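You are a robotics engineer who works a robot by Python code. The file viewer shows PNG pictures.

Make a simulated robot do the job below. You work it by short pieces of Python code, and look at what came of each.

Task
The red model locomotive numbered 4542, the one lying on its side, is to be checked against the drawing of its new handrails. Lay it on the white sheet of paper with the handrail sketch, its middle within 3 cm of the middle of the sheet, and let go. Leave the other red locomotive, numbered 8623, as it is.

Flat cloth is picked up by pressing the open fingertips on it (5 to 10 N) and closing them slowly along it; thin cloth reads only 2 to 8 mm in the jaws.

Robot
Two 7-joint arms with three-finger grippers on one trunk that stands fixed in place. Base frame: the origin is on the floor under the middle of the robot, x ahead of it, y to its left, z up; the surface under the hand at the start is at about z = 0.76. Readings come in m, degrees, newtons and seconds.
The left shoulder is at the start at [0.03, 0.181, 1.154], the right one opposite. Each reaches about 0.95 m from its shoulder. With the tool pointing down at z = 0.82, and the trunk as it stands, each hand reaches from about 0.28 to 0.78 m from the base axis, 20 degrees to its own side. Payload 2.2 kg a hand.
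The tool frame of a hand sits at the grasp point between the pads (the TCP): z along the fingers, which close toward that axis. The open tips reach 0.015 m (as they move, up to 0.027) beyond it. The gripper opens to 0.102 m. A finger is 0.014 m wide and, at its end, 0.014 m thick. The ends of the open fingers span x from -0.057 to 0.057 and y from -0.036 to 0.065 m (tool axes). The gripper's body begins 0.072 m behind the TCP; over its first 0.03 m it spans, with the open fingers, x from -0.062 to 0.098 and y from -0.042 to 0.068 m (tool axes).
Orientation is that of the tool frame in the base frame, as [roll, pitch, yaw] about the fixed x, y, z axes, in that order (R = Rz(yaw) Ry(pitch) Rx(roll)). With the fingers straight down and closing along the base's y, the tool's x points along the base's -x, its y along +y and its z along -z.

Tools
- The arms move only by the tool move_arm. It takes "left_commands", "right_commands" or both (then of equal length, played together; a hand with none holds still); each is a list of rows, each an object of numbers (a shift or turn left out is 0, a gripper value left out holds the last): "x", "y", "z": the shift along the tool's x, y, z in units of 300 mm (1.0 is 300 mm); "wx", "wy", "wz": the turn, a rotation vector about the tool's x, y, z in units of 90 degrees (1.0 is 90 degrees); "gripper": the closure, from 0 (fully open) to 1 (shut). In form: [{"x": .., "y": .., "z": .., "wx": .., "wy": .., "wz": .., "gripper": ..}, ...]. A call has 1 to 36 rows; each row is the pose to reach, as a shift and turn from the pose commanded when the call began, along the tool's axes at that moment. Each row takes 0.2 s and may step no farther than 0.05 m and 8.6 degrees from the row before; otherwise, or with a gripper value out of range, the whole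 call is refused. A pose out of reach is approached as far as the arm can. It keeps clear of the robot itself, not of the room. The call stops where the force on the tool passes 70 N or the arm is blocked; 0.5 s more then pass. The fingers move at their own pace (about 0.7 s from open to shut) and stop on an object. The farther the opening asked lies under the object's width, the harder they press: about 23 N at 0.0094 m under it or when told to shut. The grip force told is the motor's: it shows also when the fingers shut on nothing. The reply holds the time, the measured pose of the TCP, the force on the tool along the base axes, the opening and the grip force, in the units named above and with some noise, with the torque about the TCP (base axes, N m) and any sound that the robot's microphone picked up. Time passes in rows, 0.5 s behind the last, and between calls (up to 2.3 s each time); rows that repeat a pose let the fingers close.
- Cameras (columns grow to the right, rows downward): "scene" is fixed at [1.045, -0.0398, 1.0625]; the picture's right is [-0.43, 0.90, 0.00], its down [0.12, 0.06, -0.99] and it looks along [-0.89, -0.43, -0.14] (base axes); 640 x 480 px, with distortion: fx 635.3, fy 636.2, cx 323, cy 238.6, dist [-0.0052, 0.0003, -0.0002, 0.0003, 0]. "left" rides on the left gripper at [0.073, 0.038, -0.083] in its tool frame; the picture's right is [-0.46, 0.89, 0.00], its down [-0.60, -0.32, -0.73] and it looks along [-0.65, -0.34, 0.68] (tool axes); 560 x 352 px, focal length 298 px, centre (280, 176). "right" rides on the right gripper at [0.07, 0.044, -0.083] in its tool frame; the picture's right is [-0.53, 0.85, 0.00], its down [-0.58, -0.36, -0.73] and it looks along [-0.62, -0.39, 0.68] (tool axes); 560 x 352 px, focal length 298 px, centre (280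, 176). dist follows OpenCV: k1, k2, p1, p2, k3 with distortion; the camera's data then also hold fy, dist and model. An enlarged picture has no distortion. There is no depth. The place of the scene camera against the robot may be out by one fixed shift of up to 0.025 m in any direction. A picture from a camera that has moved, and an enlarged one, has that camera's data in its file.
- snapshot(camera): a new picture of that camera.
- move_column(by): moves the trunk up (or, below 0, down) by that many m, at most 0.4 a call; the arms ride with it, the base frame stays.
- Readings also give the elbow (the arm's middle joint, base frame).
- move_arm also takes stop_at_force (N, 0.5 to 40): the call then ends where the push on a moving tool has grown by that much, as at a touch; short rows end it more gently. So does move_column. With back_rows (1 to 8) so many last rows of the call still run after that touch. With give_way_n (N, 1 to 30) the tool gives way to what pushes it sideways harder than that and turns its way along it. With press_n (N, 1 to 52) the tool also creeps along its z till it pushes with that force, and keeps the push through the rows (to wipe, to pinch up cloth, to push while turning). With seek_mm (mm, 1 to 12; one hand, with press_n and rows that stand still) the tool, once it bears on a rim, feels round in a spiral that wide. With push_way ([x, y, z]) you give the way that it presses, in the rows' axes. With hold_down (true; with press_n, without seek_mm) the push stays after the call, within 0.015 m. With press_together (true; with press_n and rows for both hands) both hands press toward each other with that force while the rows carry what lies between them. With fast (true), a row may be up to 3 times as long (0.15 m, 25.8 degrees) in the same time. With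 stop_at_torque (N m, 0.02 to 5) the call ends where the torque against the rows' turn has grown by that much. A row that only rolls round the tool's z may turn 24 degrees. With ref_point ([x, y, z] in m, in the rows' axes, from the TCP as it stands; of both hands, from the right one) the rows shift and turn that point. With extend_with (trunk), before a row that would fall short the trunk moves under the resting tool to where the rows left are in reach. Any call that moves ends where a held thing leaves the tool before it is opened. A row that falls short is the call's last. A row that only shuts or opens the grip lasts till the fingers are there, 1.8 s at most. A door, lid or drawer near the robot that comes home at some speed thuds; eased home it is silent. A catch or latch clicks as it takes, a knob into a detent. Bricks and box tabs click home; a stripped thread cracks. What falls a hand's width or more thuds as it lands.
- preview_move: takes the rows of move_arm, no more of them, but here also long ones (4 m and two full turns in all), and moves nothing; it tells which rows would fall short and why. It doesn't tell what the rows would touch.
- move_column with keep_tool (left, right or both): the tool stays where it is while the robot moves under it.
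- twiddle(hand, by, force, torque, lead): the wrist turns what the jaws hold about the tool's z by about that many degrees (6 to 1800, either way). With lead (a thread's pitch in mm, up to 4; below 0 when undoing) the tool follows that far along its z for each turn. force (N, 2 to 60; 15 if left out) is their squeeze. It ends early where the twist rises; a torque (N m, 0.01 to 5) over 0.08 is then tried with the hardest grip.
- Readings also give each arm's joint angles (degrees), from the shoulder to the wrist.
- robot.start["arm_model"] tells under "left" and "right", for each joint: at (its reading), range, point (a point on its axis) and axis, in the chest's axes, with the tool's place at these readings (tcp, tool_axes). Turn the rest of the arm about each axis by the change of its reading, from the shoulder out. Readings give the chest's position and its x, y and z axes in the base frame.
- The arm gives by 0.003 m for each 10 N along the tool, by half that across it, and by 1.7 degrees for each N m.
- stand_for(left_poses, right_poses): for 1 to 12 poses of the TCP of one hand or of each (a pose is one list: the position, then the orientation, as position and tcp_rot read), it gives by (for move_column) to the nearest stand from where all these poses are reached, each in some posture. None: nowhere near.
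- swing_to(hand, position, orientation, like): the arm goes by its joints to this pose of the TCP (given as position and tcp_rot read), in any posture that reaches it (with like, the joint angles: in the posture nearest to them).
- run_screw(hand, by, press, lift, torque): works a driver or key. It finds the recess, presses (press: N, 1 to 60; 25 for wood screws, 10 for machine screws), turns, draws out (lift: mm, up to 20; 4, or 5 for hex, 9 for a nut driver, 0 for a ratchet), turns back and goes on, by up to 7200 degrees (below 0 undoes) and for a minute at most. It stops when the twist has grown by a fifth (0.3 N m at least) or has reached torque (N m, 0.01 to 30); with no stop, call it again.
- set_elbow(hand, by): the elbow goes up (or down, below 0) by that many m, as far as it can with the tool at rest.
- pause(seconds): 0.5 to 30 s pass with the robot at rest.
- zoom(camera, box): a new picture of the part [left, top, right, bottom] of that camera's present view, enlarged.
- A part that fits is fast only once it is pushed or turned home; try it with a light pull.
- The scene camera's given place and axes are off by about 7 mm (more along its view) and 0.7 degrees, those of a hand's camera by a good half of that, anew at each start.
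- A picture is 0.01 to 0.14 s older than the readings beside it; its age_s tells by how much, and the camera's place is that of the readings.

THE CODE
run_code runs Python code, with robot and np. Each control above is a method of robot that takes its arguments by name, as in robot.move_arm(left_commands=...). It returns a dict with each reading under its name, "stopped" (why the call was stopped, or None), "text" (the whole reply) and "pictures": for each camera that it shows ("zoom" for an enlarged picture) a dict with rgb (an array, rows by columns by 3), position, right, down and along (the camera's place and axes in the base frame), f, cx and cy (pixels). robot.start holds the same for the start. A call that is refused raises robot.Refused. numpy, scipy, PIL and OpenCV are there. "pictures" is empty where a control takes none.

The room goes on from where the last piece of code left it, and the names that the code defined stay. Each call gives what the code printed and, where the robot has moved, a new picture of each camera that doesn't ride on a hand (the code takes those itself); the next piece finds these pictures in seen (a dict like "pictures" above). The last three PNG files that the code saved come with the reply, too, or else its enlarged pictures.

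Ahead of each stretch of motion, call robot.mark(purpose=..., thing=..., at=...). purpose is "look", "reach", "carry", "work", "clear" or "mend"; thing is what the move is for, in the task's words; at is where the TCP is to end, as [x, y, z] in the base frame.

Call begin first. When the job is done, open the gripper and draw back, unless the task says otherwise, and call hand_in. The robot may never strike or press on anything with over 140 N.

Request:
begin()

```text
The code runs in /workdir/runs/start0.
time: 0.0
left_position: [0.4882, -0.0811, 1.0215]
left_tcp_rot: [179.9, -0.1, 179.9]
left_wrist_force: [0.6, -0.2, -0.8]
left_ft_torque: [-0.03, -0.01, -0.01]
left_finger_gap: 0.1
left_grip_force: 0.0
left_joint angles: [-31.4, 36.7, 13.5, 89.1, -21.4, 53.4, 46.1]
left_elbow: [0.2703, 0.1273, 1.4308]
right_position: [0.1658, -0.5887, 1.0007]
right_tcp_rot: [179.9, -0.1, 180.0]
right_wrist_force: [-0.2, -0.4, -0.4]
right_ft_torque: [0.0, -0.01, 0.0]
right_finger_gap: 0.0998
right_grip_force: 0.0
right_joint angles: [69.3, -5.2, 18.6, 108.1, -10.8, 40.1, -62.2]
right_elbow: [0.0503, -0.3598, 1.4713]
trunk travel left (down, up): [-0.238, 0.302]
chest position: [0.0023, -0.0032, 1.1522]
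chest axes: [[1.0, -0.0004, -0.0021], [0.0004, 1.0, 0.002], [0.0021, -0.002, 1.0]]
at 0 s; pictures: scene
```

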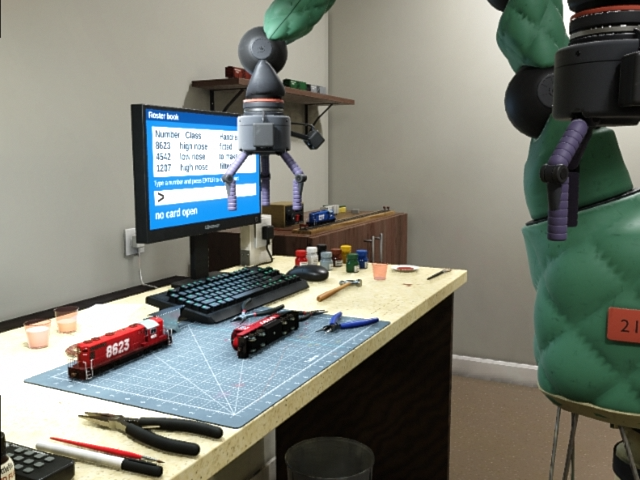

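```python
from PIL import Image
print(robot.start.keys())
def save(p,name,scale=1):
    im=Image.fromarray(np.asarray(p['rgb']).astype(np.uint8))
    if scale!=1: im=im.resize((int(im.width*scale),int(im.height*scale)),Image.LANCZOS)
    im.save(name)
L=robot.snapshot(camera='left')['pictures']['left']
R=robot.snapshot(camera='right')['pictures']['right']
Z=robot.zoom(camera='scene',box=[0,240,320,480])['pictures']['zoom']
save(L,'l.png',2);save(R,'r.png',2);save(Z,'z.png',1.5)
for p in (L,R,Z): print({k:v for k,v in p.items() if k!='rgb'},p['rgb'].shape)
```

```text
dict_keys(['stopped', 'text', 'time', 'left_position', 'left_tcp_rot', 'left_wrist_force', 'left_ft_torque', 'left_finger_gap', 'left_grip_force', 'left_joint angles', 'left_elbow', 'right_position', 'right_tcp_rot', 'right_wrist_force', 'right_ft_torque', 'right_finger_gap', 'right_grip_force', 'right_joint angles', 'right_elbow', 'trunk travel left (down, up)', 'chest position', 'chest axes', 'pictures', 'arm_model'])
{'position': array([ 0.415 , -0.0427,  1.1032]), 'right': array([0.4655, 0.885 , 0.    ]), 'down': array([ 0.6057, -0.3187,  0.7291]), 'along': array([ 0.6452, -0.3394, -0.6844]), 'f': 298.5, 'cx': 280.0, 'cy': 176.0, 'age_s': 0.034} (352, 560, 3)
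{'position': array([ 0.0961, -0.5443,  1.0814]), 'right': array([ 5.348e-01,  8.450e-01, -1.000e-04]), 'down': array([ 0.5777, -0.3655,  0.7299]), 'along': array([ 0.6167, -0.3904, -0.6835]), 'f': 298.5, 'cx': 280.0, 'cy': 176.0, 'age_s': 0.043} (352, 560, 3)
{'position': array([ 1.045 , -0.0398,  1.0625]), 'right': array([-0.4294,  0.9031,  0.    ]), 'down': array([ 0.1244,  0.0591, -0.9905]), 'along': array([-0.8945, -0.4253, -0.1377]), 'f': 1267.7, 'cx': 645.9, 'cy': -2.7, 'age_s': 0.068} (480, 640, 3)
at 0 s; pictures: l.png, r.png, z.png
```

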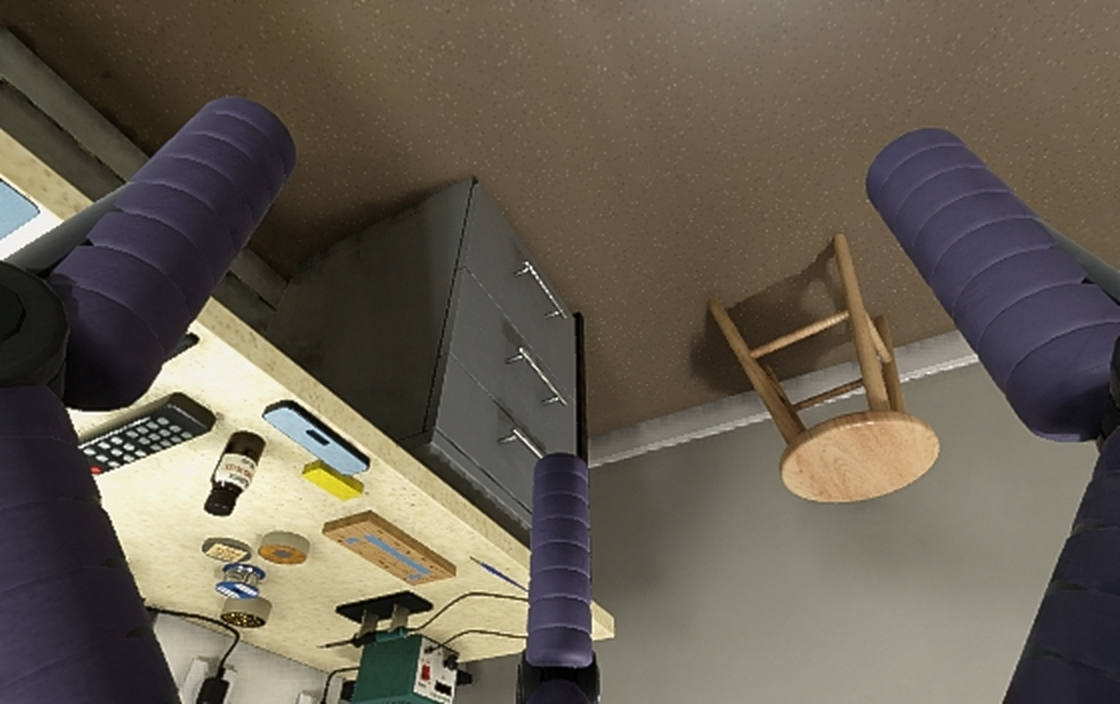

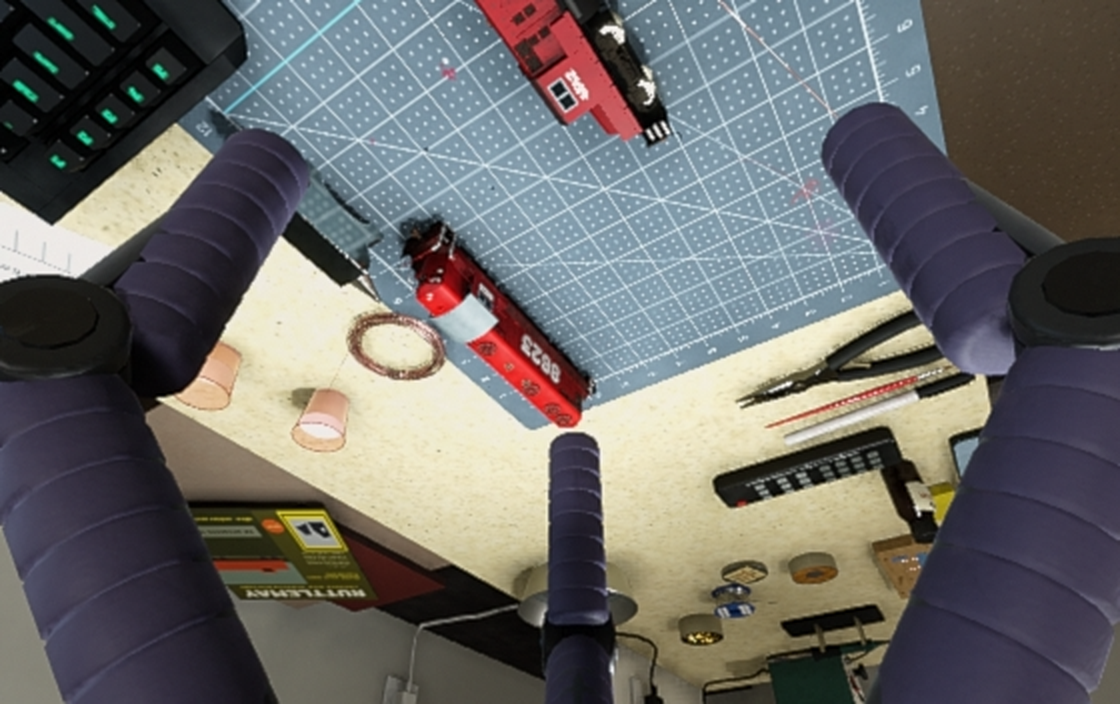

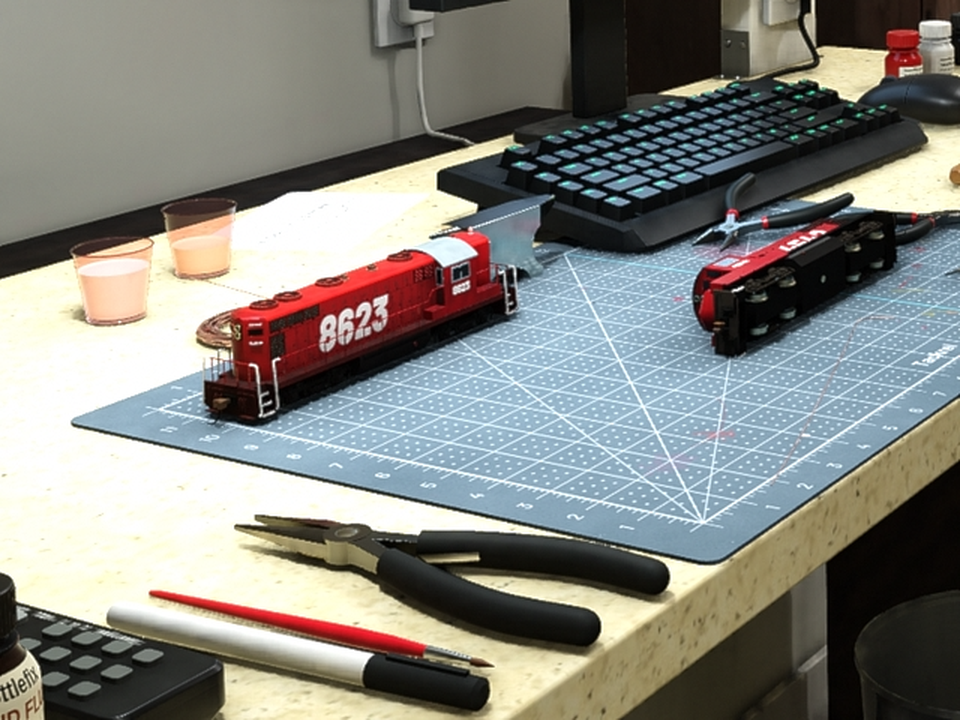

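```python
S=robot.snapshot(camera='scene')['pictures']['scene']
print({k:v for k,v in S.items() if k!='rgb'})
def ray(p,u,v):
    d=np.array(p['along'])+np.array(p['right'])*(u-p['cx'])/p['f']+np.array(p['down'])*(v-p['cy'])/p.get('fy',p['f'])
    return np.array(p['position']),d/np.linalg.norm(d)
def onz(p,u,v,z=0.76):
    o,d=ray(p,u,v); return o+d*(z-o[2])/d[2]
def proj(p,X):
    d=np.array(X)-p['position']; z=d@p['along']
    return np.array([p['cx']+p['f']*(d@p['right'])/z,p['cy']+p.get('fy',p['f'])*(d@p['down'])/z])
def tri(*obs):
    A=np.zeros((3,3));b=np.zeros(3)
    rs=[ray(*o) for o in obs]
    for o,d in rs:
        M=np.eye(3)-np.outer(d,d);A+=M;b+=M@o
    X=np.linalg.solve(A,b)
    return X,[np.linalg.norm(np.cross(X-o,d)) for o,d in rs]
Z1=robot.zoom(camera='scene',box=[215,285,321,365])['pictures']['zoom']
Z2=robot.zoom(camera='scene',box=[50,270,190,375])['pictures']['zoom']
Z3=robot.zoom(camera='right',box=[220,0,360,88])['pictures']['zoom']
save(Z1,'z1.png',2);save(Z2,'z2.png',2);save(Z3,'z3.png',2)
np.set_printoptions(precision=4,suppress=True)
for uv in [(290,192),(430,195),(375,225),(235,215),(235,250)]:
    print(uv,onz(Z,uv[0]/1.5,uv[1]/1.5))
for uv in [(730,355),(895,270),(72,423),(715,563),(703,520),(115,320),(200,275),(637,252),(440,190)]:
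    print(uv,onz(Z,uv[0]/1.5,uv[1]/1.5))
print(onz(R,530/2,430/2))
print(tri((Z,70/1.5,423/1.5),(R,530/2,430/2)))
```

```text
{'position': array([ 1.045 , -0.0398,  1.0625]), 'right': array([-0.4294,  0.9031,  0.    ]), 'down': array([ 0.1244,  0.0591, -0.9905]), 'along': array([-0.8945, -0.4253, -0.1377]), 'f': 635.3, 'cx': 323.0, 'cy': 238.6, 'fy': 636.2, 'dist': array([-0.0052,  0.0003, -0.0002,  0.0003,  0.    ]), 'model': 'radial', 'age_s': 0.068}
(290, 192) [ 0.1263 -0.9752  0.76  ]
(430, 195) [ 0.0928 -0.8857  0.76  ]
(375, 225) [ 0.1676 -0.864   0.76  ]
(235, 215) [ 0.1867 -0.9613  0.76  ]
(235, 250) [ 0.2472 -0.8978  0.76  ]
(730, 355) [ 0.2838 -0.5313  0.76  ]
(895, 270) [ 0.1175 -0.5272  0.76  ]
(72, 423) [ 0.4872 -0.7436  0.76  ]
(715, 563) [ 0.4861 -0.4088  0.76  ]
(703, 520) [ 0.4556 -0.4341  0.76  ]
(115, 320) [ 0.3734 -0.8498  0.76  ]
(200, 275) [ 0.2941 -0.8753  0.76  ]
(637, 252) [ 0.1491 -0.6814  0.76  ]
(440, 190) [ 0.0792 -0.8891  0.76  ]
[ 0.4597 -0.8069  0.76  ]
(array([ 0.4546, -0.7985,  0.7505]), [np.float64(0.013503870332396556), np.float64(0.013503870332396709)])
at 0 s; pictures: z1.png, z2.png, z3.png
```

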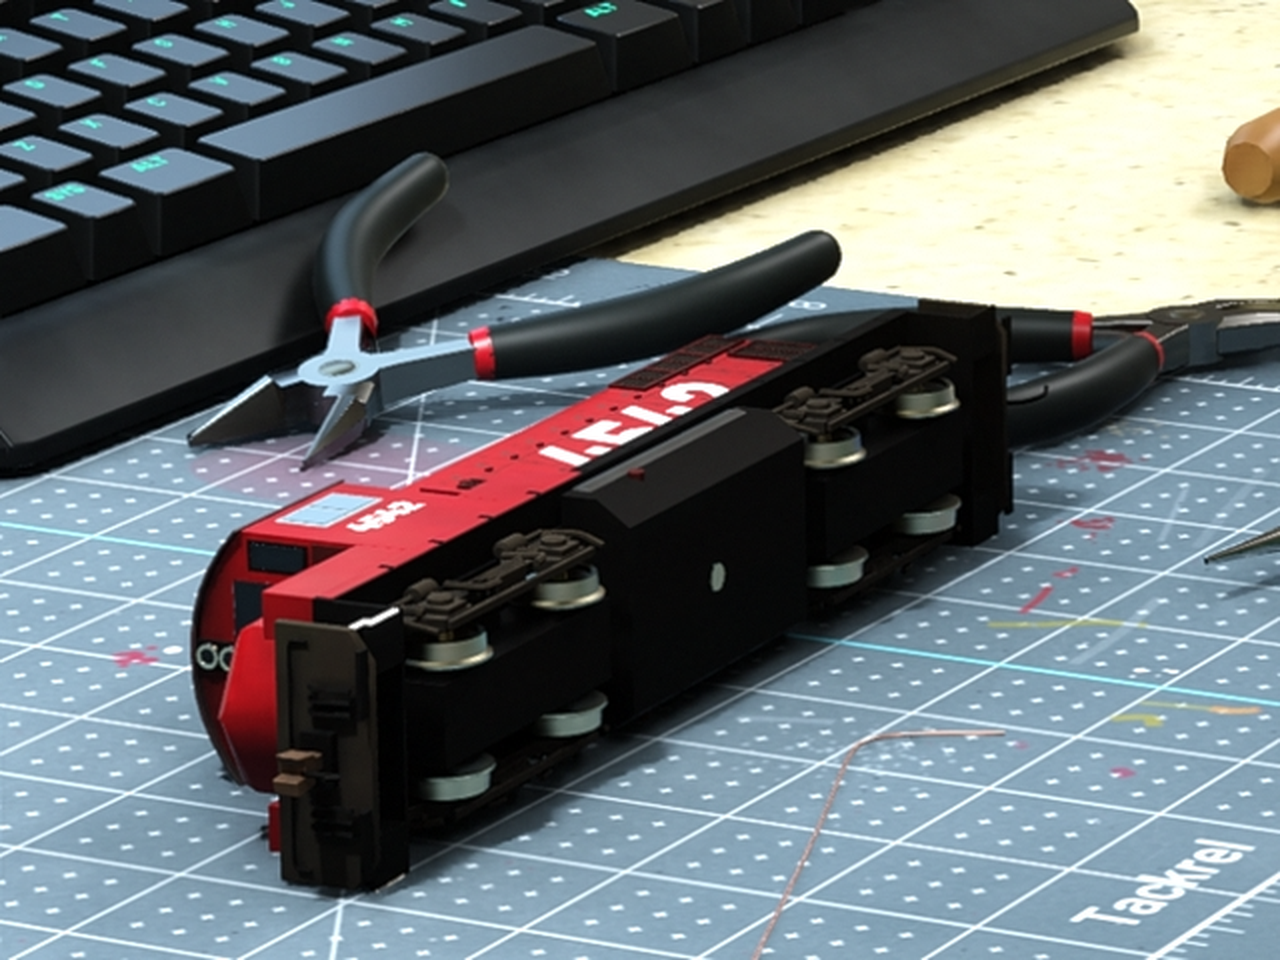

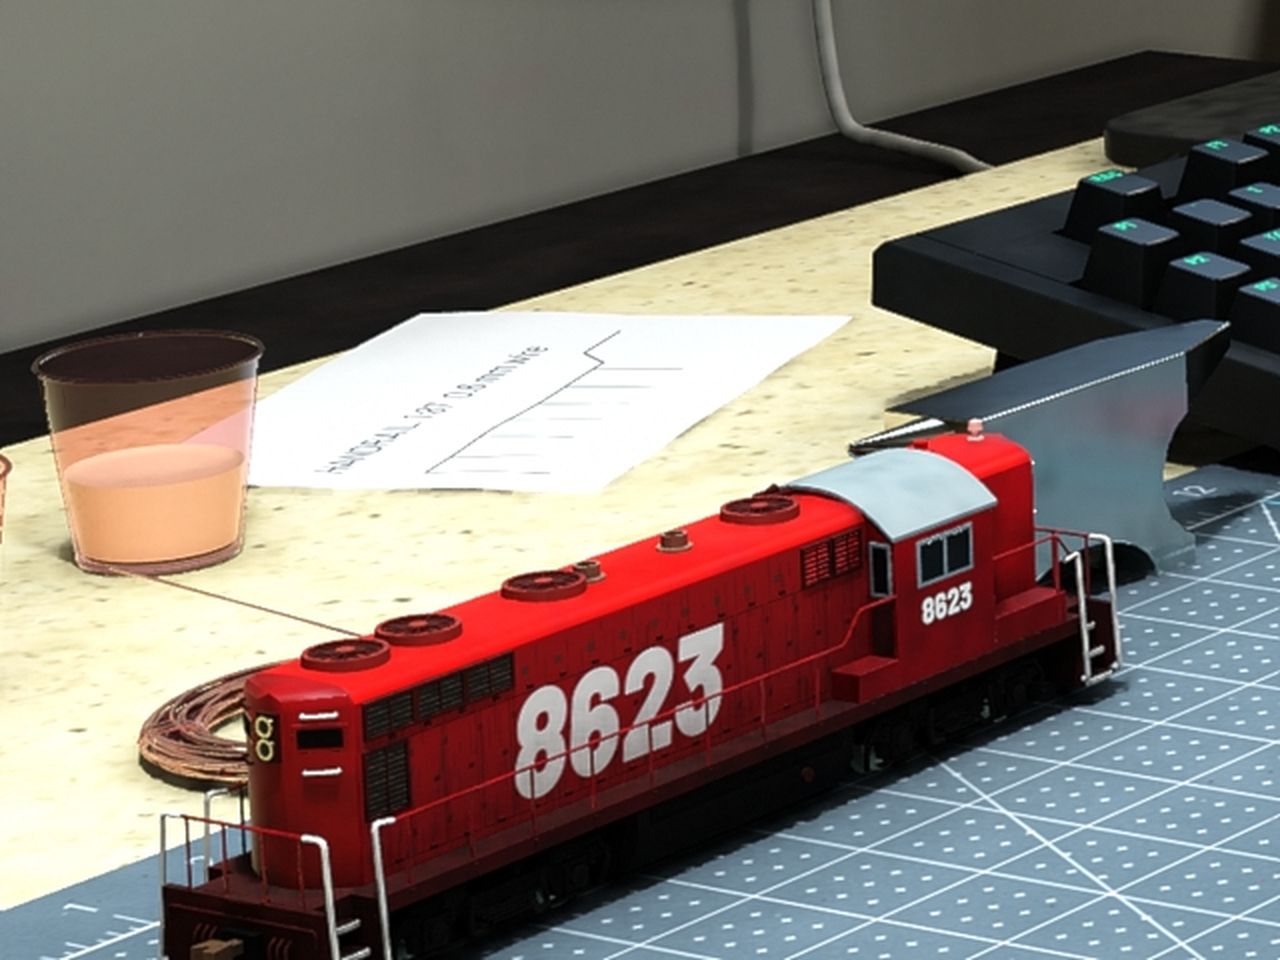

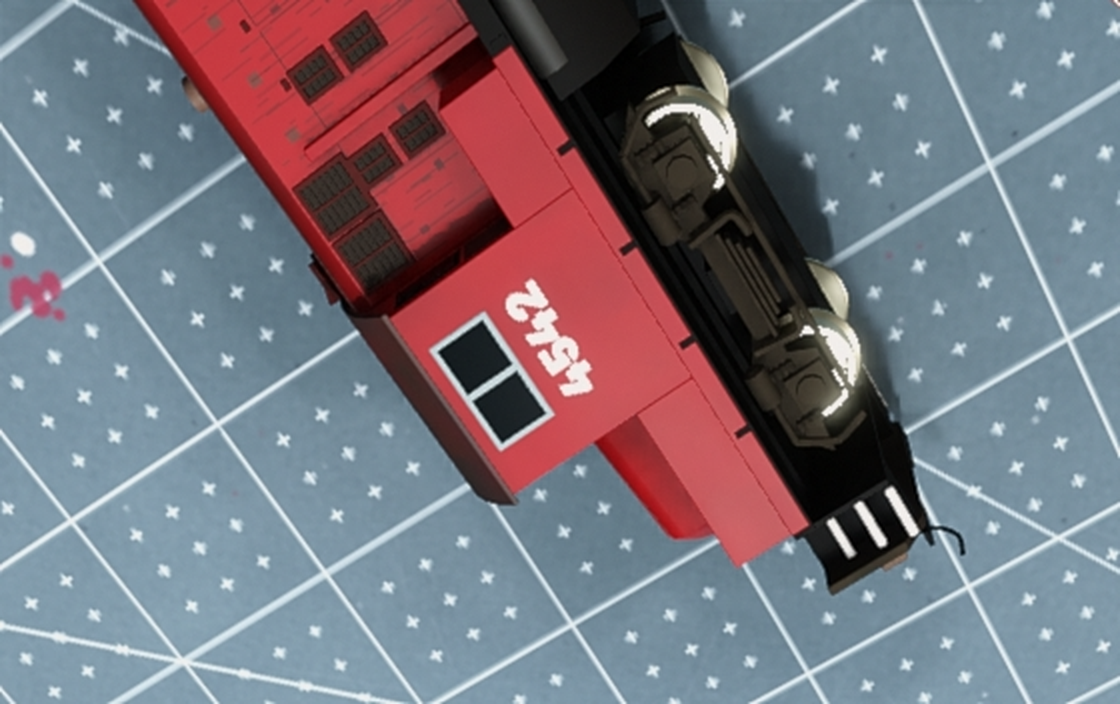

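```python
import cv2
def ortho(p,x0,x1,y0,y1,z=0.76,res=0.0006,grid=0.05):
    # picture: right = +x, up = +y
    xs=np.arange(x0,x1,res); ys=np.arange(y1,y0,-res)
    X,Y=np.meshgrid(xs,ys)
    D=np.stack([X,Y,np.full_like(X,z)],-1)-p['position']
    zz=D@p['along']
    U=p['cx']+p['f']*(D@p['right'])/zz; V=p['cy']+p.get('fy',p['f'])*(D@p['down'])/zz
    U[zz<=0]=-10
    im=cv2.remap(np.asarray(p['rgb']).astype(np.uint8),(U-0.5).astype(np.float32),(V-0.5).astype(np.float32),cv2.INTER_CUBIC)
    if grid:
        for gx in np.arange(np.ceil(x0/grid)*grid,x1,grid):
            c=int(round((gx-x0)/res)); cv2.line(im,(c,0),(c,im.shape[0]),(0,255,0),1); cv2.putText(im,'%.2f'%gx,(c+2,12),0,0.4,(255,0,255),1)
        for gy in np.arange(np.ceil(y0/grid)*grid,y1,grid):
            r=int(round((y1-gy)/res)); cv2.line(im,(0,r),(im.shape[1],r),(0,255,0),1); cv2.putText(im,'%.2f'%gy,(2,r-2),0,0.4,(255,0,255),1)
    return im
RZ=robot.zoom(camera='right',box=[0,0,560,352])['pictures']['zoom']
Image.fromarray(ortho(R,-0.05,0.6,-1.1,-0.35,res=0.0008)).save('o1.png')
Image.fromarray(ortho(Z,-0.05,0.6,-1.1,-0.35,res=0.0008)).save('o2.png')
```

```text
at 0 s; pictures: o1.png, o2.png
```

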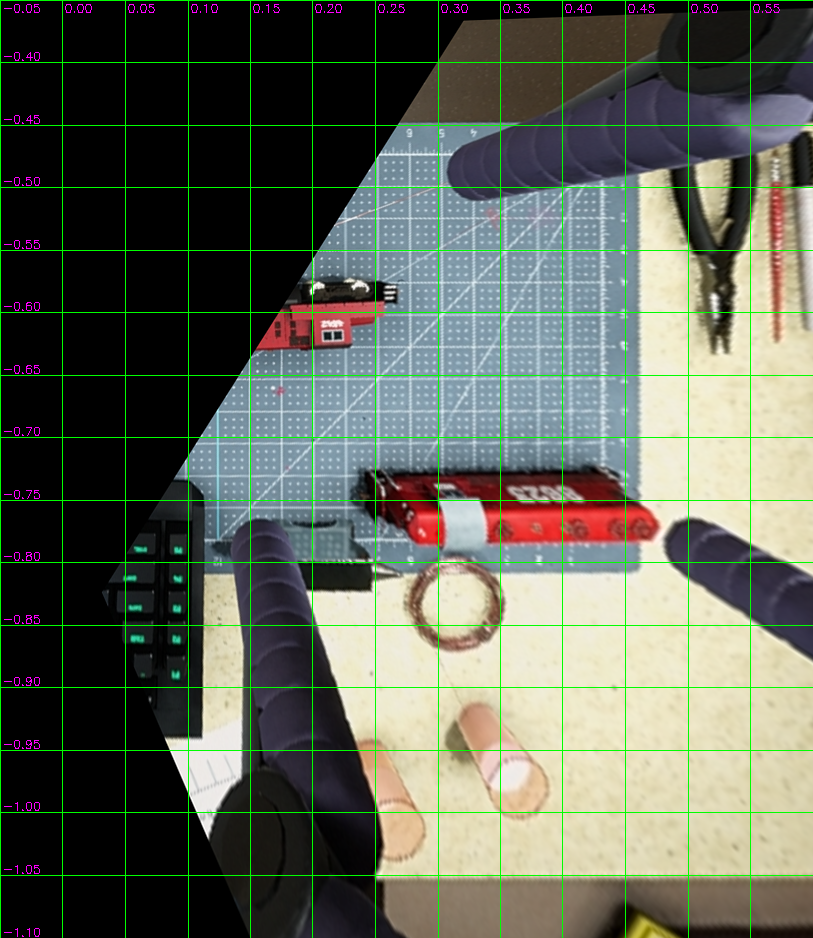

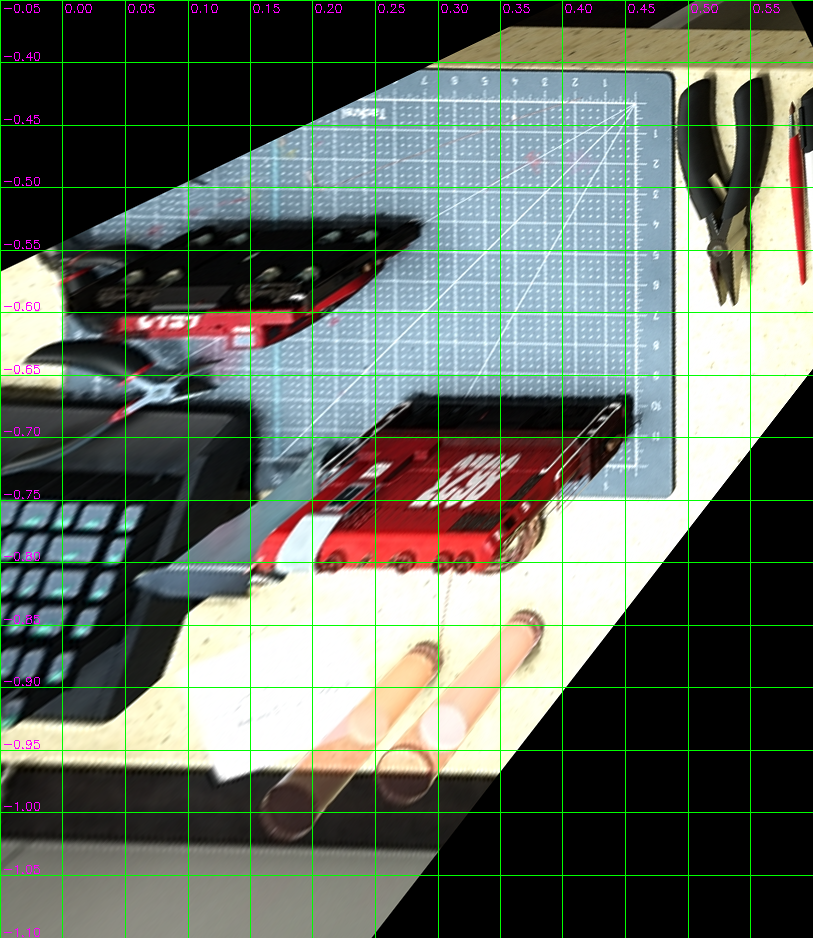

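```python
from scipy.optimize import minimize, least_squares
from scipy.spatial.transform import Rotation as Rot
from scipy import ndimage as ndi
ZR=robot.zoom(camera='right',box=[90,0,490,252])['pictures']['zoom']
ZS=robot.zoom(camera='scene',box=[140,280,400,475])['pictures']['zoom']
Image.fromarray(ortho(ZR,0.08,0.48,-0.83,-0.43,z=0.763,res=0.0004,grid=0)).save('o1.png')
Image.fromarray(ortho(ZS,0.0,0.5,-0.78,-0.38,z=0.763,res=0.0004,grid=0)).save('o2.png')
print({k:v for k,v in ZR.items() if k!='rgb'})
```

```text
{'position': array([ 0.0961, -0.5443,  1.0814]), 'right': array([ 0.5348,  0.845 , -0.0001]), 'down': array([ 0.5777, -0.3655,  0.7299]), 'along': array([ 0.6167, -0.3904, -0.6835]), 'f': 416.9, 'cx': 266.0, 'cy': 245.8, 'age_s': 0.043}
at 0 s; pictures: o1.png, o2.png
```

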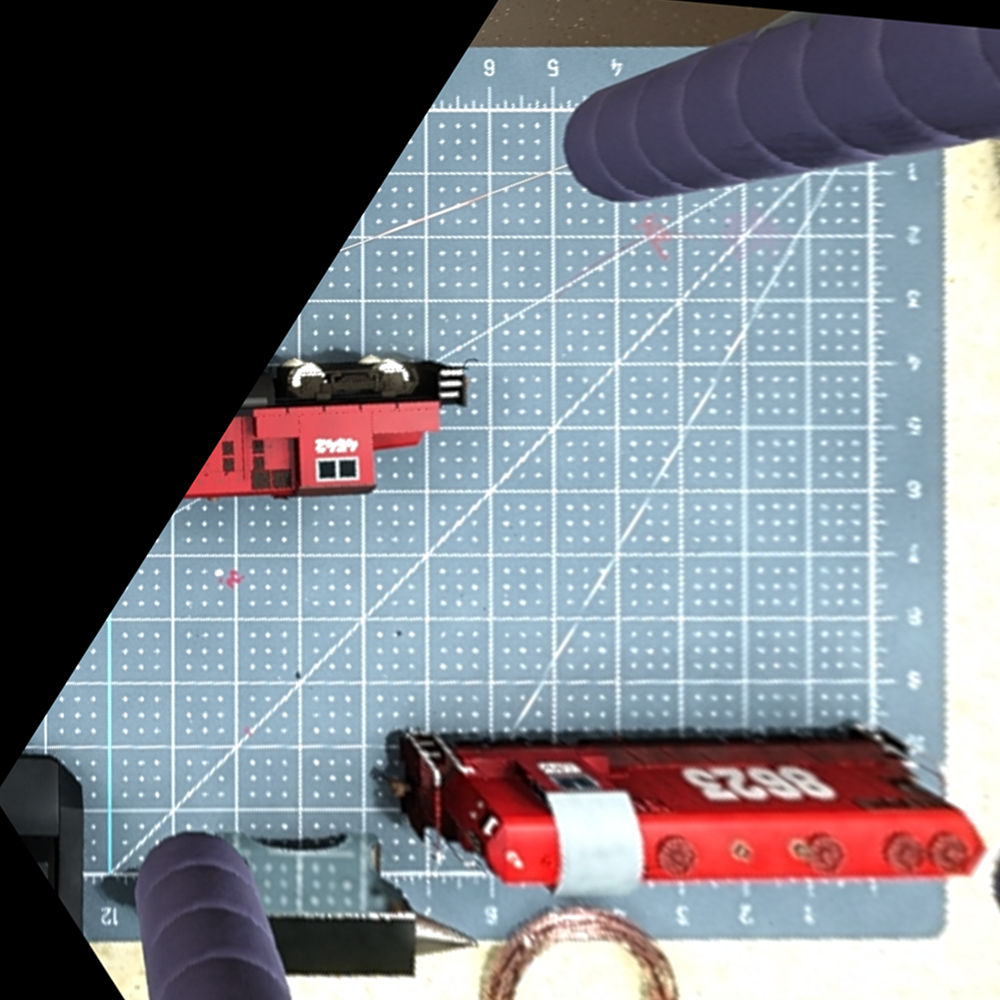

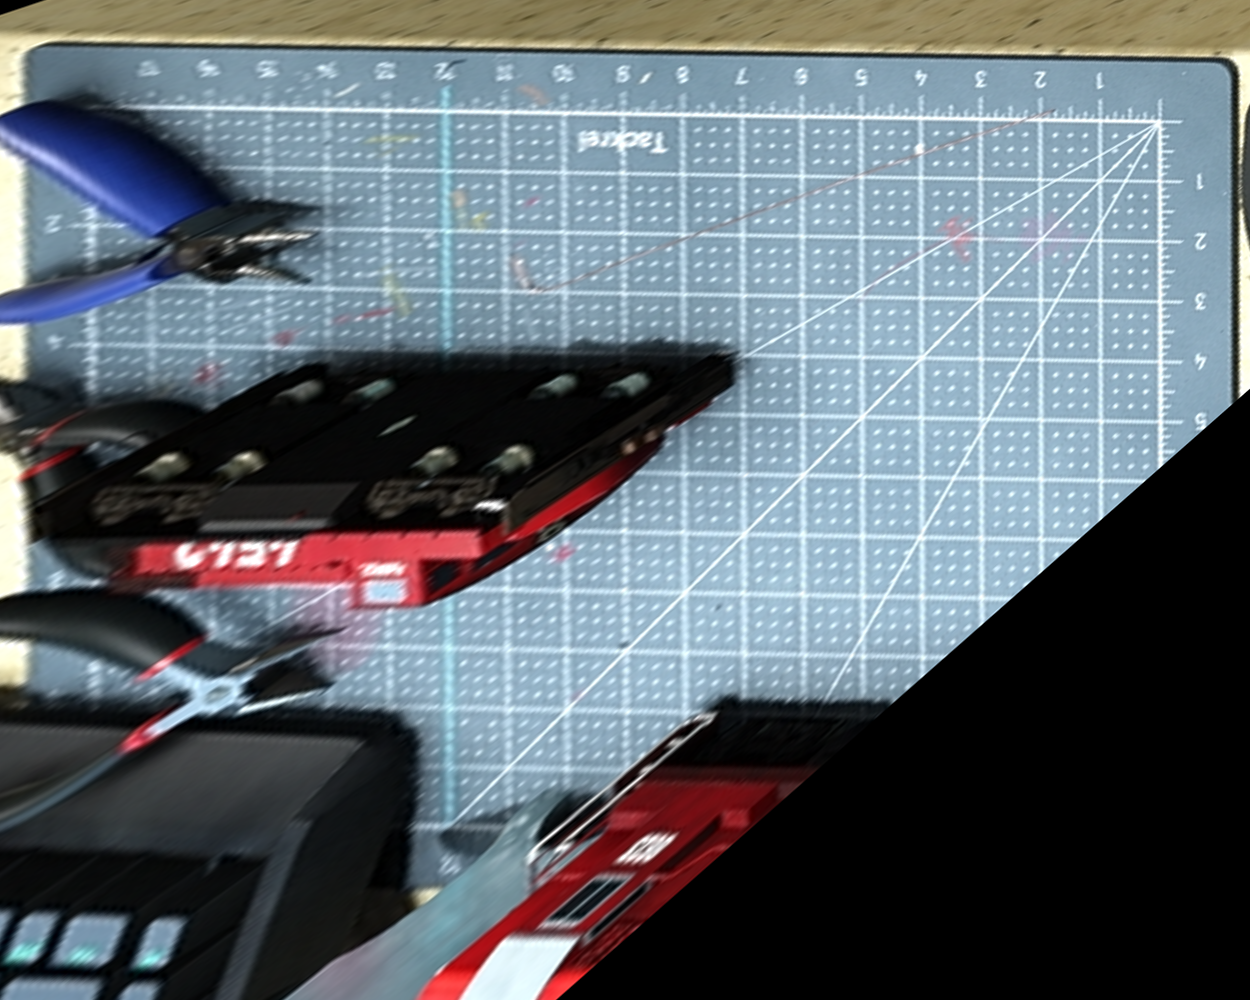

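```python
MZ=0.763
def mat(u,v): return np.array([0.4288-0.0254*u,-0.474-0.0254*v,MZ])
o2=lambda c,r: np.array([0.0+c*0.0004,-0.38-r*0.0004,0.763])
cor=[((0,0),(1160,122)),((2,2),(1041,240)),((4,4),(922,359)),((6,6),(804,477)),((8,8),(686,594)),((10,10),(568,711)),((12,0),(445,111)),((12,2),(446,230)),((12,10),(449,709)),((12,12),(450,827)),((0,4),(1161,362)),((0,2),(1161,242)),((6,0),(802,117)),((16,4),(211,346)),((4,8),(923,597)),((16,0),(209,107))]
P3=np.array([mat(*a) for a,b in cor]); P2=np.array([proj(ZS,o2(*b)) for a,b in cor])
def adj(p,q):
    r=Rot.from_rotvec(q[3:]).as_matrix(); n=dict(p)
    n['position']=np.array(p['position'])+q[:3]
    for k in('right','down','along'): n[k]=r@p[k]
    return n
def res(q):
    c=adj(ZS,q); return np.r_[(np.array([proj(c,X) for X in P3])-P2).ravel()/0.5,q[:3]/0.02,q[3:]/0.012]
sol=least_squares(res,np.zeros(6)); QS=sol.x; print(QS,np.degrees(QS[3:]),np.abs(sol.fun).max())
Z1c,Z2c,Zc,Sc=adj(Z1,QS),adj(Z2,QS),adj(Z,QS),adj(S,QS)
print('sheet')
for uv in [(420,313),(853,316),(595,492),(250,485),(255,398)]:
    print(uv,onz(Z2c,uv[0]/2,uv[1]/2,0.761))
print('cup',onz(Z2c,80,560/2,0.76))
print('loco')
for uv in [(283,882),(365,893),(408,875),(1000,540),(960,545),(610,728),(806,620)]:
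    print(uv,onz(Z1c,uv[0]/2,uv[1]/2,MZ))
for a,b in [((275,522),(502,449)),((328,528),(553,412)),((380,497),(486,313)),((328,493),(430,349)),((263,593),(741,567)),((277,621),(832,594)),((241,528),(515,497))]:
    print(tri((Z1c,a[0]/2,a[1]/2),(Z3,b[0]/2,b[1]/2)))
Image.fromarray(ortho(Z2c,-0.05,0.4,-1.12,-0.75,z=0.761,res=0.0004)).save('o1.png')
```

```text
[-0.0092 -0.0217  0.0082 -0.0048  0.0062  0.0067] [-0.2745  0.354   0.3844] 1.29291777970559
sheet
(420, 313) [ 0.0687 -1.0606  0.761 ]
(853, 316) [ 0.0281 -0.9682  0.761 ]
(595, 492) [ 0.1705 -0.9097  0.761 ]
(250, 485) [ 0.1968 -0.9776  0.761 ]
(255, 398) [ 0.1434 -1.033   0.761 ]
cup [ 0.2428 -0.9526  0.76  ]
loco
(283, 882) [ 0.2474 -0.5873  0.763 ]
(365, 893) [ 0.2466 -0.5755  0.763 ]
(408, 875) [ 0.2382 -0.5744  0.763 ]
(1000, 540) [ 0.0672 -0.58    0.763 ]
(960, 545) [ 0.0721 -0.5841  0.763 ]
(610, 728) [ 0.1727 -0.5838  0.763 ]
(806, 620) [ 0.116  -0.5853  0.763 ]
(array([ 0.2093, -0.6128,  0.7975]), [np.float64(1.8516841783749528e-05), np.float64(1.8516841783607412e-05)])
(array([ 0.2087, -0.6051,  0.7975]), [np.float64(0.00015978235202558465), np.float64(0.00015978235202557923)])
(array([ 0.1944, -0.6058,  0.798 ]), [np.float64(0.00010613642804580226), np.float64(0.00010613642804606225)])
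(array([ 0.1946, -0.6138,  0.7976]), [np.float64(0.00021953512613433668), np.float64(0.0002195351261341909)])
(array([ 0.2385, -0.5954,  0.7975]), [np.float64(1.5720922911918223e-05), np.float64(1.5720922911796216e-05)])
(array([ 0.2479, -0.5872,  0.7974]), [np.float64(0.0001219674898287631), np.float64(0.00012196748982865571)])
(array([ 0.2151, -0.6145,  0.798 ]), [np.float64(0.00012488921375123082), np.float64(0.00012488921375119281)])
at 0 s; pictures: o1.png
```

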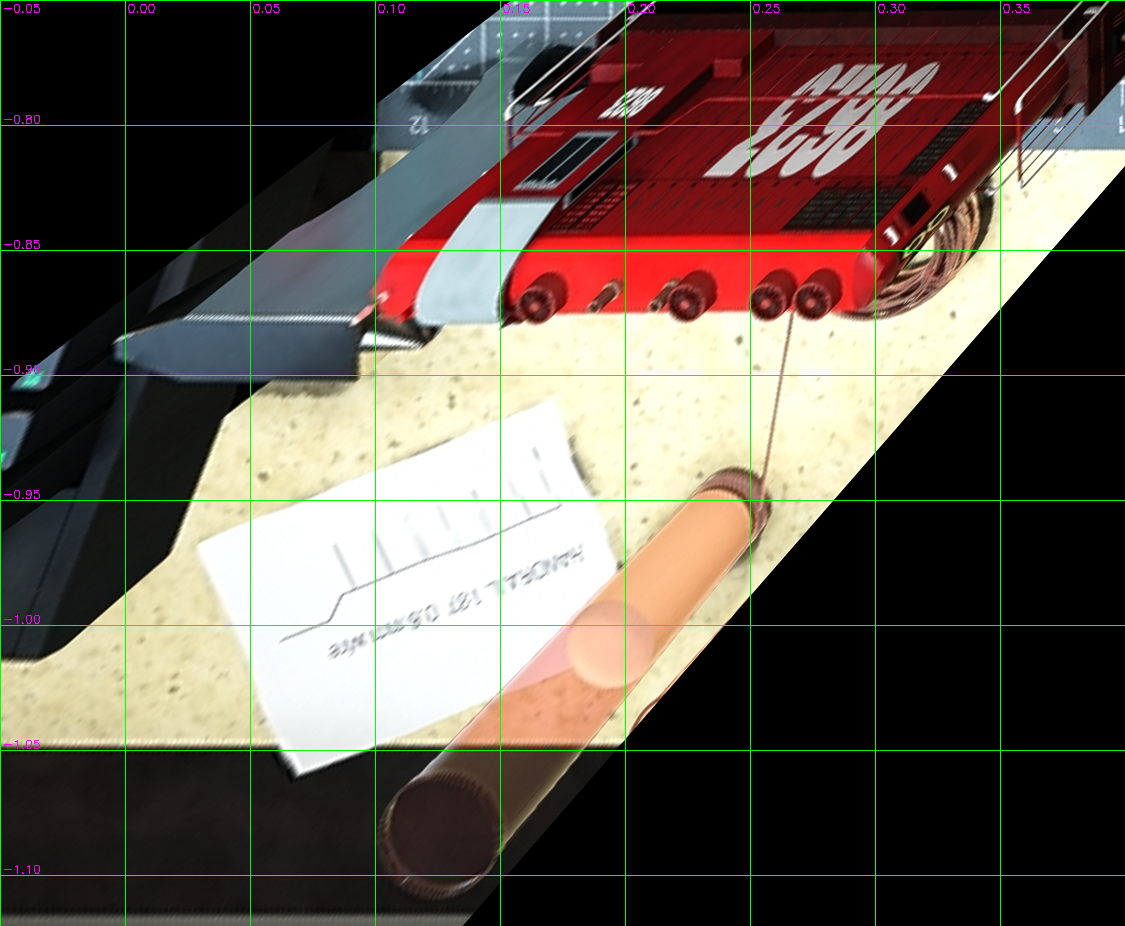

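```python
import pprint
pprint.pprint(robot.start['arm_model']['right'])
R0=Rot.from_euler('xyz',[180,0,180],degrees=True)
def ori(tilt,yaw=0): # fingers lean toward -y by tilt, then all is turned about z by yaw
    return Rot.from_euler('z',yaw,degrees=True)*Rot.from_euler('x',-tilt,degrees=True)*R0
print(ori(20).as_matrix())
for yaw in (0,10,21):
  for t in (0,5,10,15,20,25,30):
    try:
        r=robot.stand_for(right_poses=[[0.12,-0.99,0.785]+list(ori(t,yaw).as_euler('xyz',degrees=True))])
        print(yaw,t,r['text'])
    except Exception as e: print(t,e)
Z4=robot.zoom(camera='scene',box=[100,60,420,300])['pictures']['zoom']
Z5=robot.zoom(camera='scene',box=[190,100,350,220])['pictures']['zoom']
save(Z4,'z1.png',2);save(Z5,'z2.png',2)
```

```text
{'at': [69.3, -5.25, 18.64, 108.11, -10.79, 40.08, -62.17],
 'axis': [[0.002, 0.341, -0.9401],
          [0.9352, 0.3322, 0.1225],
          [0.9352, 0.3322, 0.1225],
          [0.9352, 0.3322, 0.1225],
          [0.303, -0.5716, -0.7625],
          [0.8844, 0.4668, 0.0014],
          [0.0032, -0.003, -1.0]],
 'point': [[0.0279, -0.1218, -0.1557],
           [0.0276, -0.179, 0.0018],
           [0.0211, -0.2275, 0.1824],
           [0.0492, -0.3572, 0.3198],
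           [0.0897, -0.449, 0.2596],
           [0.1609, -0.5833, 0.0804],
           [0.1611, -0.5835, 0.0104]],
 'range': [[-129.0, 129.0],
           [-84.0, 118.0],
           [-26.0, 95.0],
           [2.0, 147.0],
           [-164.0, 164.0],
           [-115.0, 115.0],
           [-172.0, 172.0]],
 'slides': [False, False, False, False, False, False, False],
 'tcp': [0.1616, -0.584, -0.1481],
 'tool_axes': [[-1.0, -0.0001, -0.0032],
               [0.0, 1.0, -0.003],
               [0.0032, -0.003, -1.0]]}
[[-1.      0.      0.    ]
 [ 0.      0.9397 -0.342 ]
 [-0.     -0.342  -0.9397]]
0 0 by: None
0 5 by: None
0 10 by: None
0 15 by: None
0 20 by: None
0 25 by: None
0 30 by: None
10 0 by: None
10 5 by: None
10 10 by: None
10 15 by: None
10 20 by: None
10 25 by: None
10 30 by: None
21 0 by: None
21 5 by: None
21 10 by: None
21 15 by: None
21 20 by: None
21 25 by: None
21 30 by: None
at 0 s; pictures: scene, z1.png, z2.png
```

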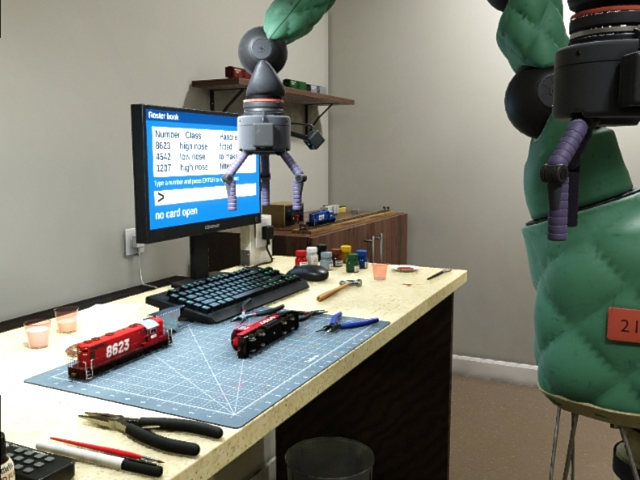

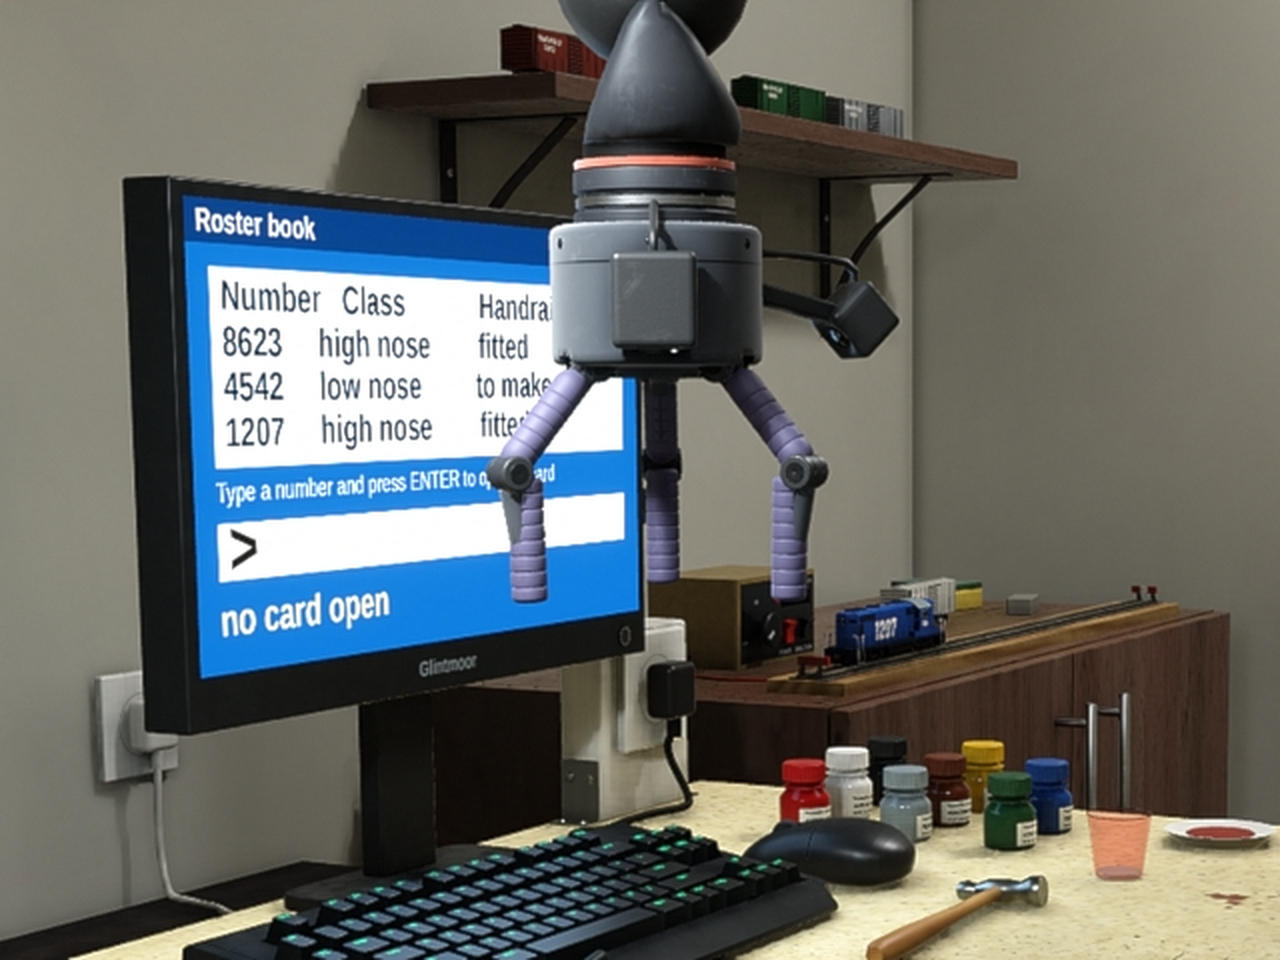

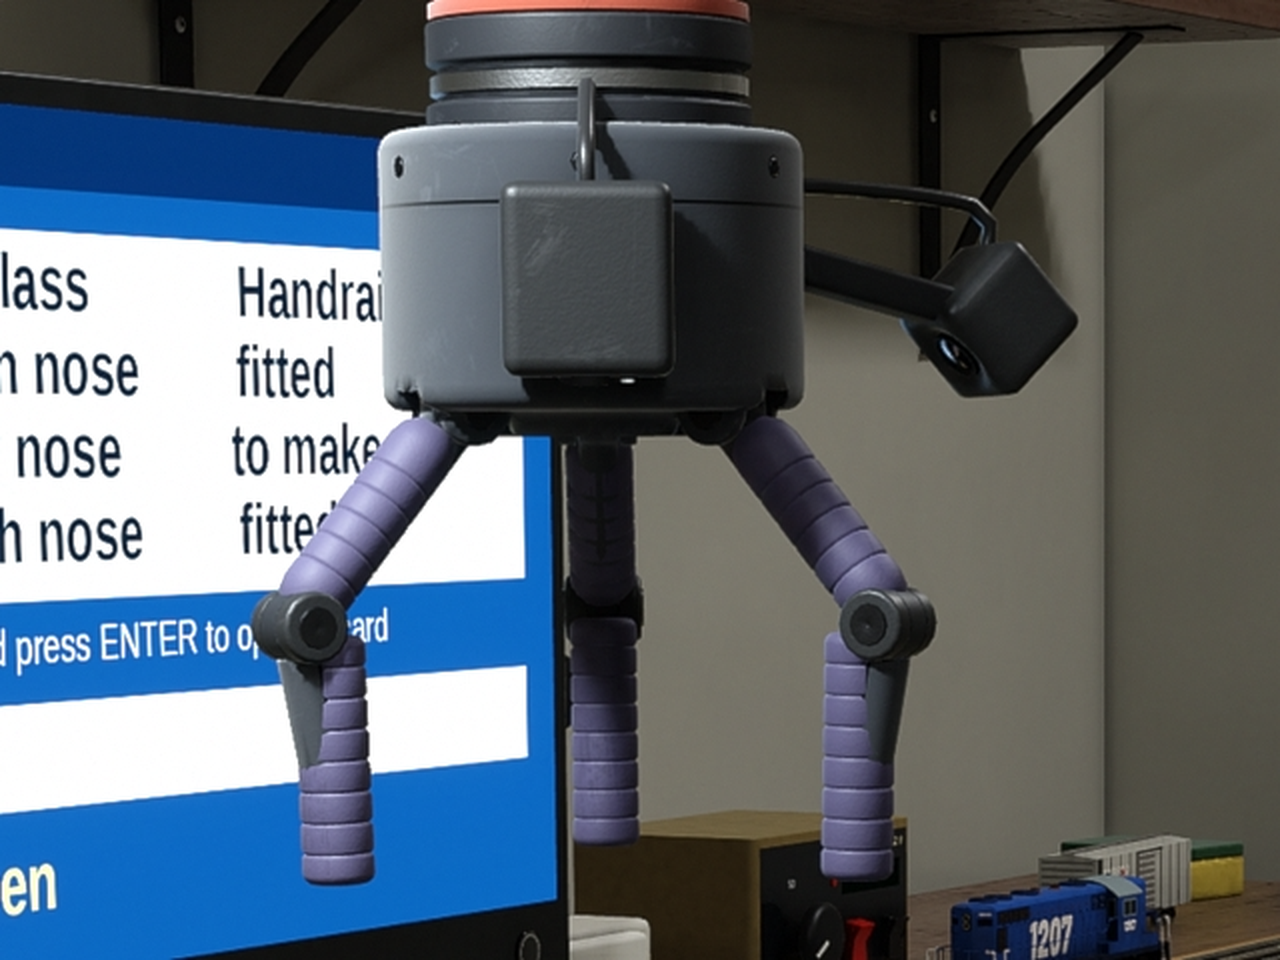

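```python
AM=robot.start['arm_model']['right']
CH=np.array(robot.start['chest position']); CA=np.array(robot.start['chest axes']).T
def fk(q,dz=0,allp=False):
    Rm=np.eye(3);t=np.zeros(3);pts=[]
    for i in range(7):
        a=np.array(AM['axis'][i]);p=np.array(AM['point'][i])
        pts.append(Rm@p+t)
        r=Rot.from_rotvec(a/np.linalg.norm(a)*np.radians(q[i]-AM['at'][i])).as_matrix()
        t=t+Rm@(p-r@p);Rm=Rm@r
    P=Rm@np.array(AM['tcp'])+t; O=CA@Rm@np.array(AM['tool_axes']).T
    W=lambda x: CA@x+CH+[0,0,dz]
    if allp: return [W(x) for x in pts]+[W(P)]
    return W(P),O
print(fk(AM['at']))
lo,hi=np.array(AM['range']).T
def ik(P,O,dz,q0=None):
    q0=np.array(AM['at'] if q0 is None else q0)
    def f(q):
        p,o=fk(q,dz); return np.r_[(p-P)*1000,np.degrees(Rot.from_matrix(o@O.as_matrix().T).as_rotvec())*3,(q-q0)*0.002]
    s=least_squares(f,np.clip(q0,lo+1.1,hi-1.1),bounds=(lo+1,hi-1)); return s.x,np.linalg.norm(s.fun[:3])
for t in (15,20,25,30,35,40,45):
    for dz in (0,-0.08,-0.16,-0.22):
        q,e=ik(np.array([0.12,-0.985,0.785]),ori(t,0),dz); print(t,dz,np.round(q,0),round(e,1))
for y in (-0.6,-0.85,-0.9,-0.93,-0.95,-0.97,-0.99):
  out=[]
  for t in (0,10,20,25,30,35,40,45,50,60):
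    r=robot.stand_for(right_poses=[[0.12,y,0.785]+list(ori(t,0).as_euler('xyz',degrees=True))])
    out.append((t,r.get('by')))
  print(y,out)
```

```text
(array([ 0.1634, -0.587 ,  1.0026]), array([[-1.    ,  0.0004,  0.0011],
       [ 0.0003,  1.    , -0.001 ],
       [-0.0011, -0.001 , -1.    ]]))
15 0 [ 83.  82. -11.  18.  -5.  51. -82.] 16.5
15 -0.08 [ 83.  76. -11.  18.  -5.  59. -82.] 10.6
15 -0.16 [ 83.  69. -11.  18.  -5.  66. -82.] 8.9
15 -0.22 [ 82.  65. -11.  18.  -5.  70. -82.] 10.0
20 0 [ 83.  83. -11.  18.  -6.  48. -81.] 9.3
20 -0.08 [ 83.  76. -11.  18.  -6.  57. -81.] 3.4
20 -0.16 [ 82.  70. -11.  18.  -5.  64. -82.] 1.7
20 -0.22 [ 82.  65. -11.  18.  -5.  68. -82.] 2.8
25 0 [ 83.  83. -11.  18.  -7.  45. -80.] 2.0
25 -0.08 [ 83.  65.  -5.  32.  -8.  43. -79.] 0.0
25 -0.16 [ 82.  56.  -4.  36.  -7.  48. -79.] 0.0
25 -0.22 [ 82.  53.  -5.  35.  -7.  53. -80.] 0.0
30 0 [ 83.  71.  -4.  33. -11.  31. -76.] 0.0
30 -0.08 [ 82.  58.  -0.  42. -11.  32. -76.] 0.0
30 -0.16 [ 82.  50.  -0.  45. -10.  36. -77.] 0.0
30 -0.22 [ 82.  46.  -1.  45.  -9.  42. -78.] 0.0
35 0 [ 83.  65.   1.  40. -18.  20. -69.] 0.0
35 -0.08 [ 82.  53.   3.  48. -17.  22. -70.] 0.0
35 -0.16 [ 82.  45.   3.  51. -15.  27. -72.] 0.0
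35 -0.22 [ 82.  41.   2.  52. -13.  32. -74.] 0.0
40 0 [ 82.  60.   8.  42. -33.  12. -54.] 0.0
40 -0.08 [ 82.  49.   8.  50. -30.  14. -57.] 0.0
40 -0.16 [ 82.  42.   6.  55. -23.  18. -64.] 0.0
40 -0.22 [ 82.  37.   5.  57. -19.  23. -68.] 0.0
45 0 [ 82.  53.  30.  25. -46.  10. -41.] 0.0
45 -0.08 [ 82.  41.  29.  38. -45.  10. -42.] 0.0
45 -0.16 [ 82.  36.  18.  52. -39.  12. -48.] 0.0
45 -0.22 [ 81.  33.  10.  59. -31.  15. -56.] 0.0
-0.6 [(0, 0.0), (10, 0.0), (20, 0.0), (25, 0.0), (30, 0.0), (35, 0.0), (40, 0.0), (45, 0.0), (50, 0.0), (60, 0.0)]
-0.85 [(0, -0.1), (10, -0.1), (20, -0.1), (25, -0.1), (30, -0.1), (35, 0.0), (40, 0.0), (45, 0.0), (50, 0.0), (60, 0.0)]
-0.9 [(0, None), (10, -0.1), (20, -0.1), (25, -0.1), (30, -0.1), (35, -0.1), (40, -0.1), (45, -0.1), (50, -0.1), (60, 0.0)]
-0.93 [(0, None), (10, None), (20, -0.1), (25, -0.1), (30, -0.1), (35, -0.1), (40, -0.2), (45, -0.2), (50, -0.2), (60, -0.1)]
-0.95 [(0, None), (10, None), (20, None), (25, -0.1), (30, -0.1), (35, -0.1), (40, -0.2), (45, -0.2), (50, -0.2), (60, -0.2)]
-0.97 [(0, None), (10, None), (20, None), (25, None), (30, -0.1), (35, -0.1), (40, -0.2), (45, -0.2), (50, -0.2), (60, -0.2)]
-0.99 [(0, None), (10, None), (20, None), (25, None), (30, None), (35, -0.1), (40, -0.2), (45, -0.2), (50, -0.2), (60, -0.2)]
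at 0 s; pictures: scene
```

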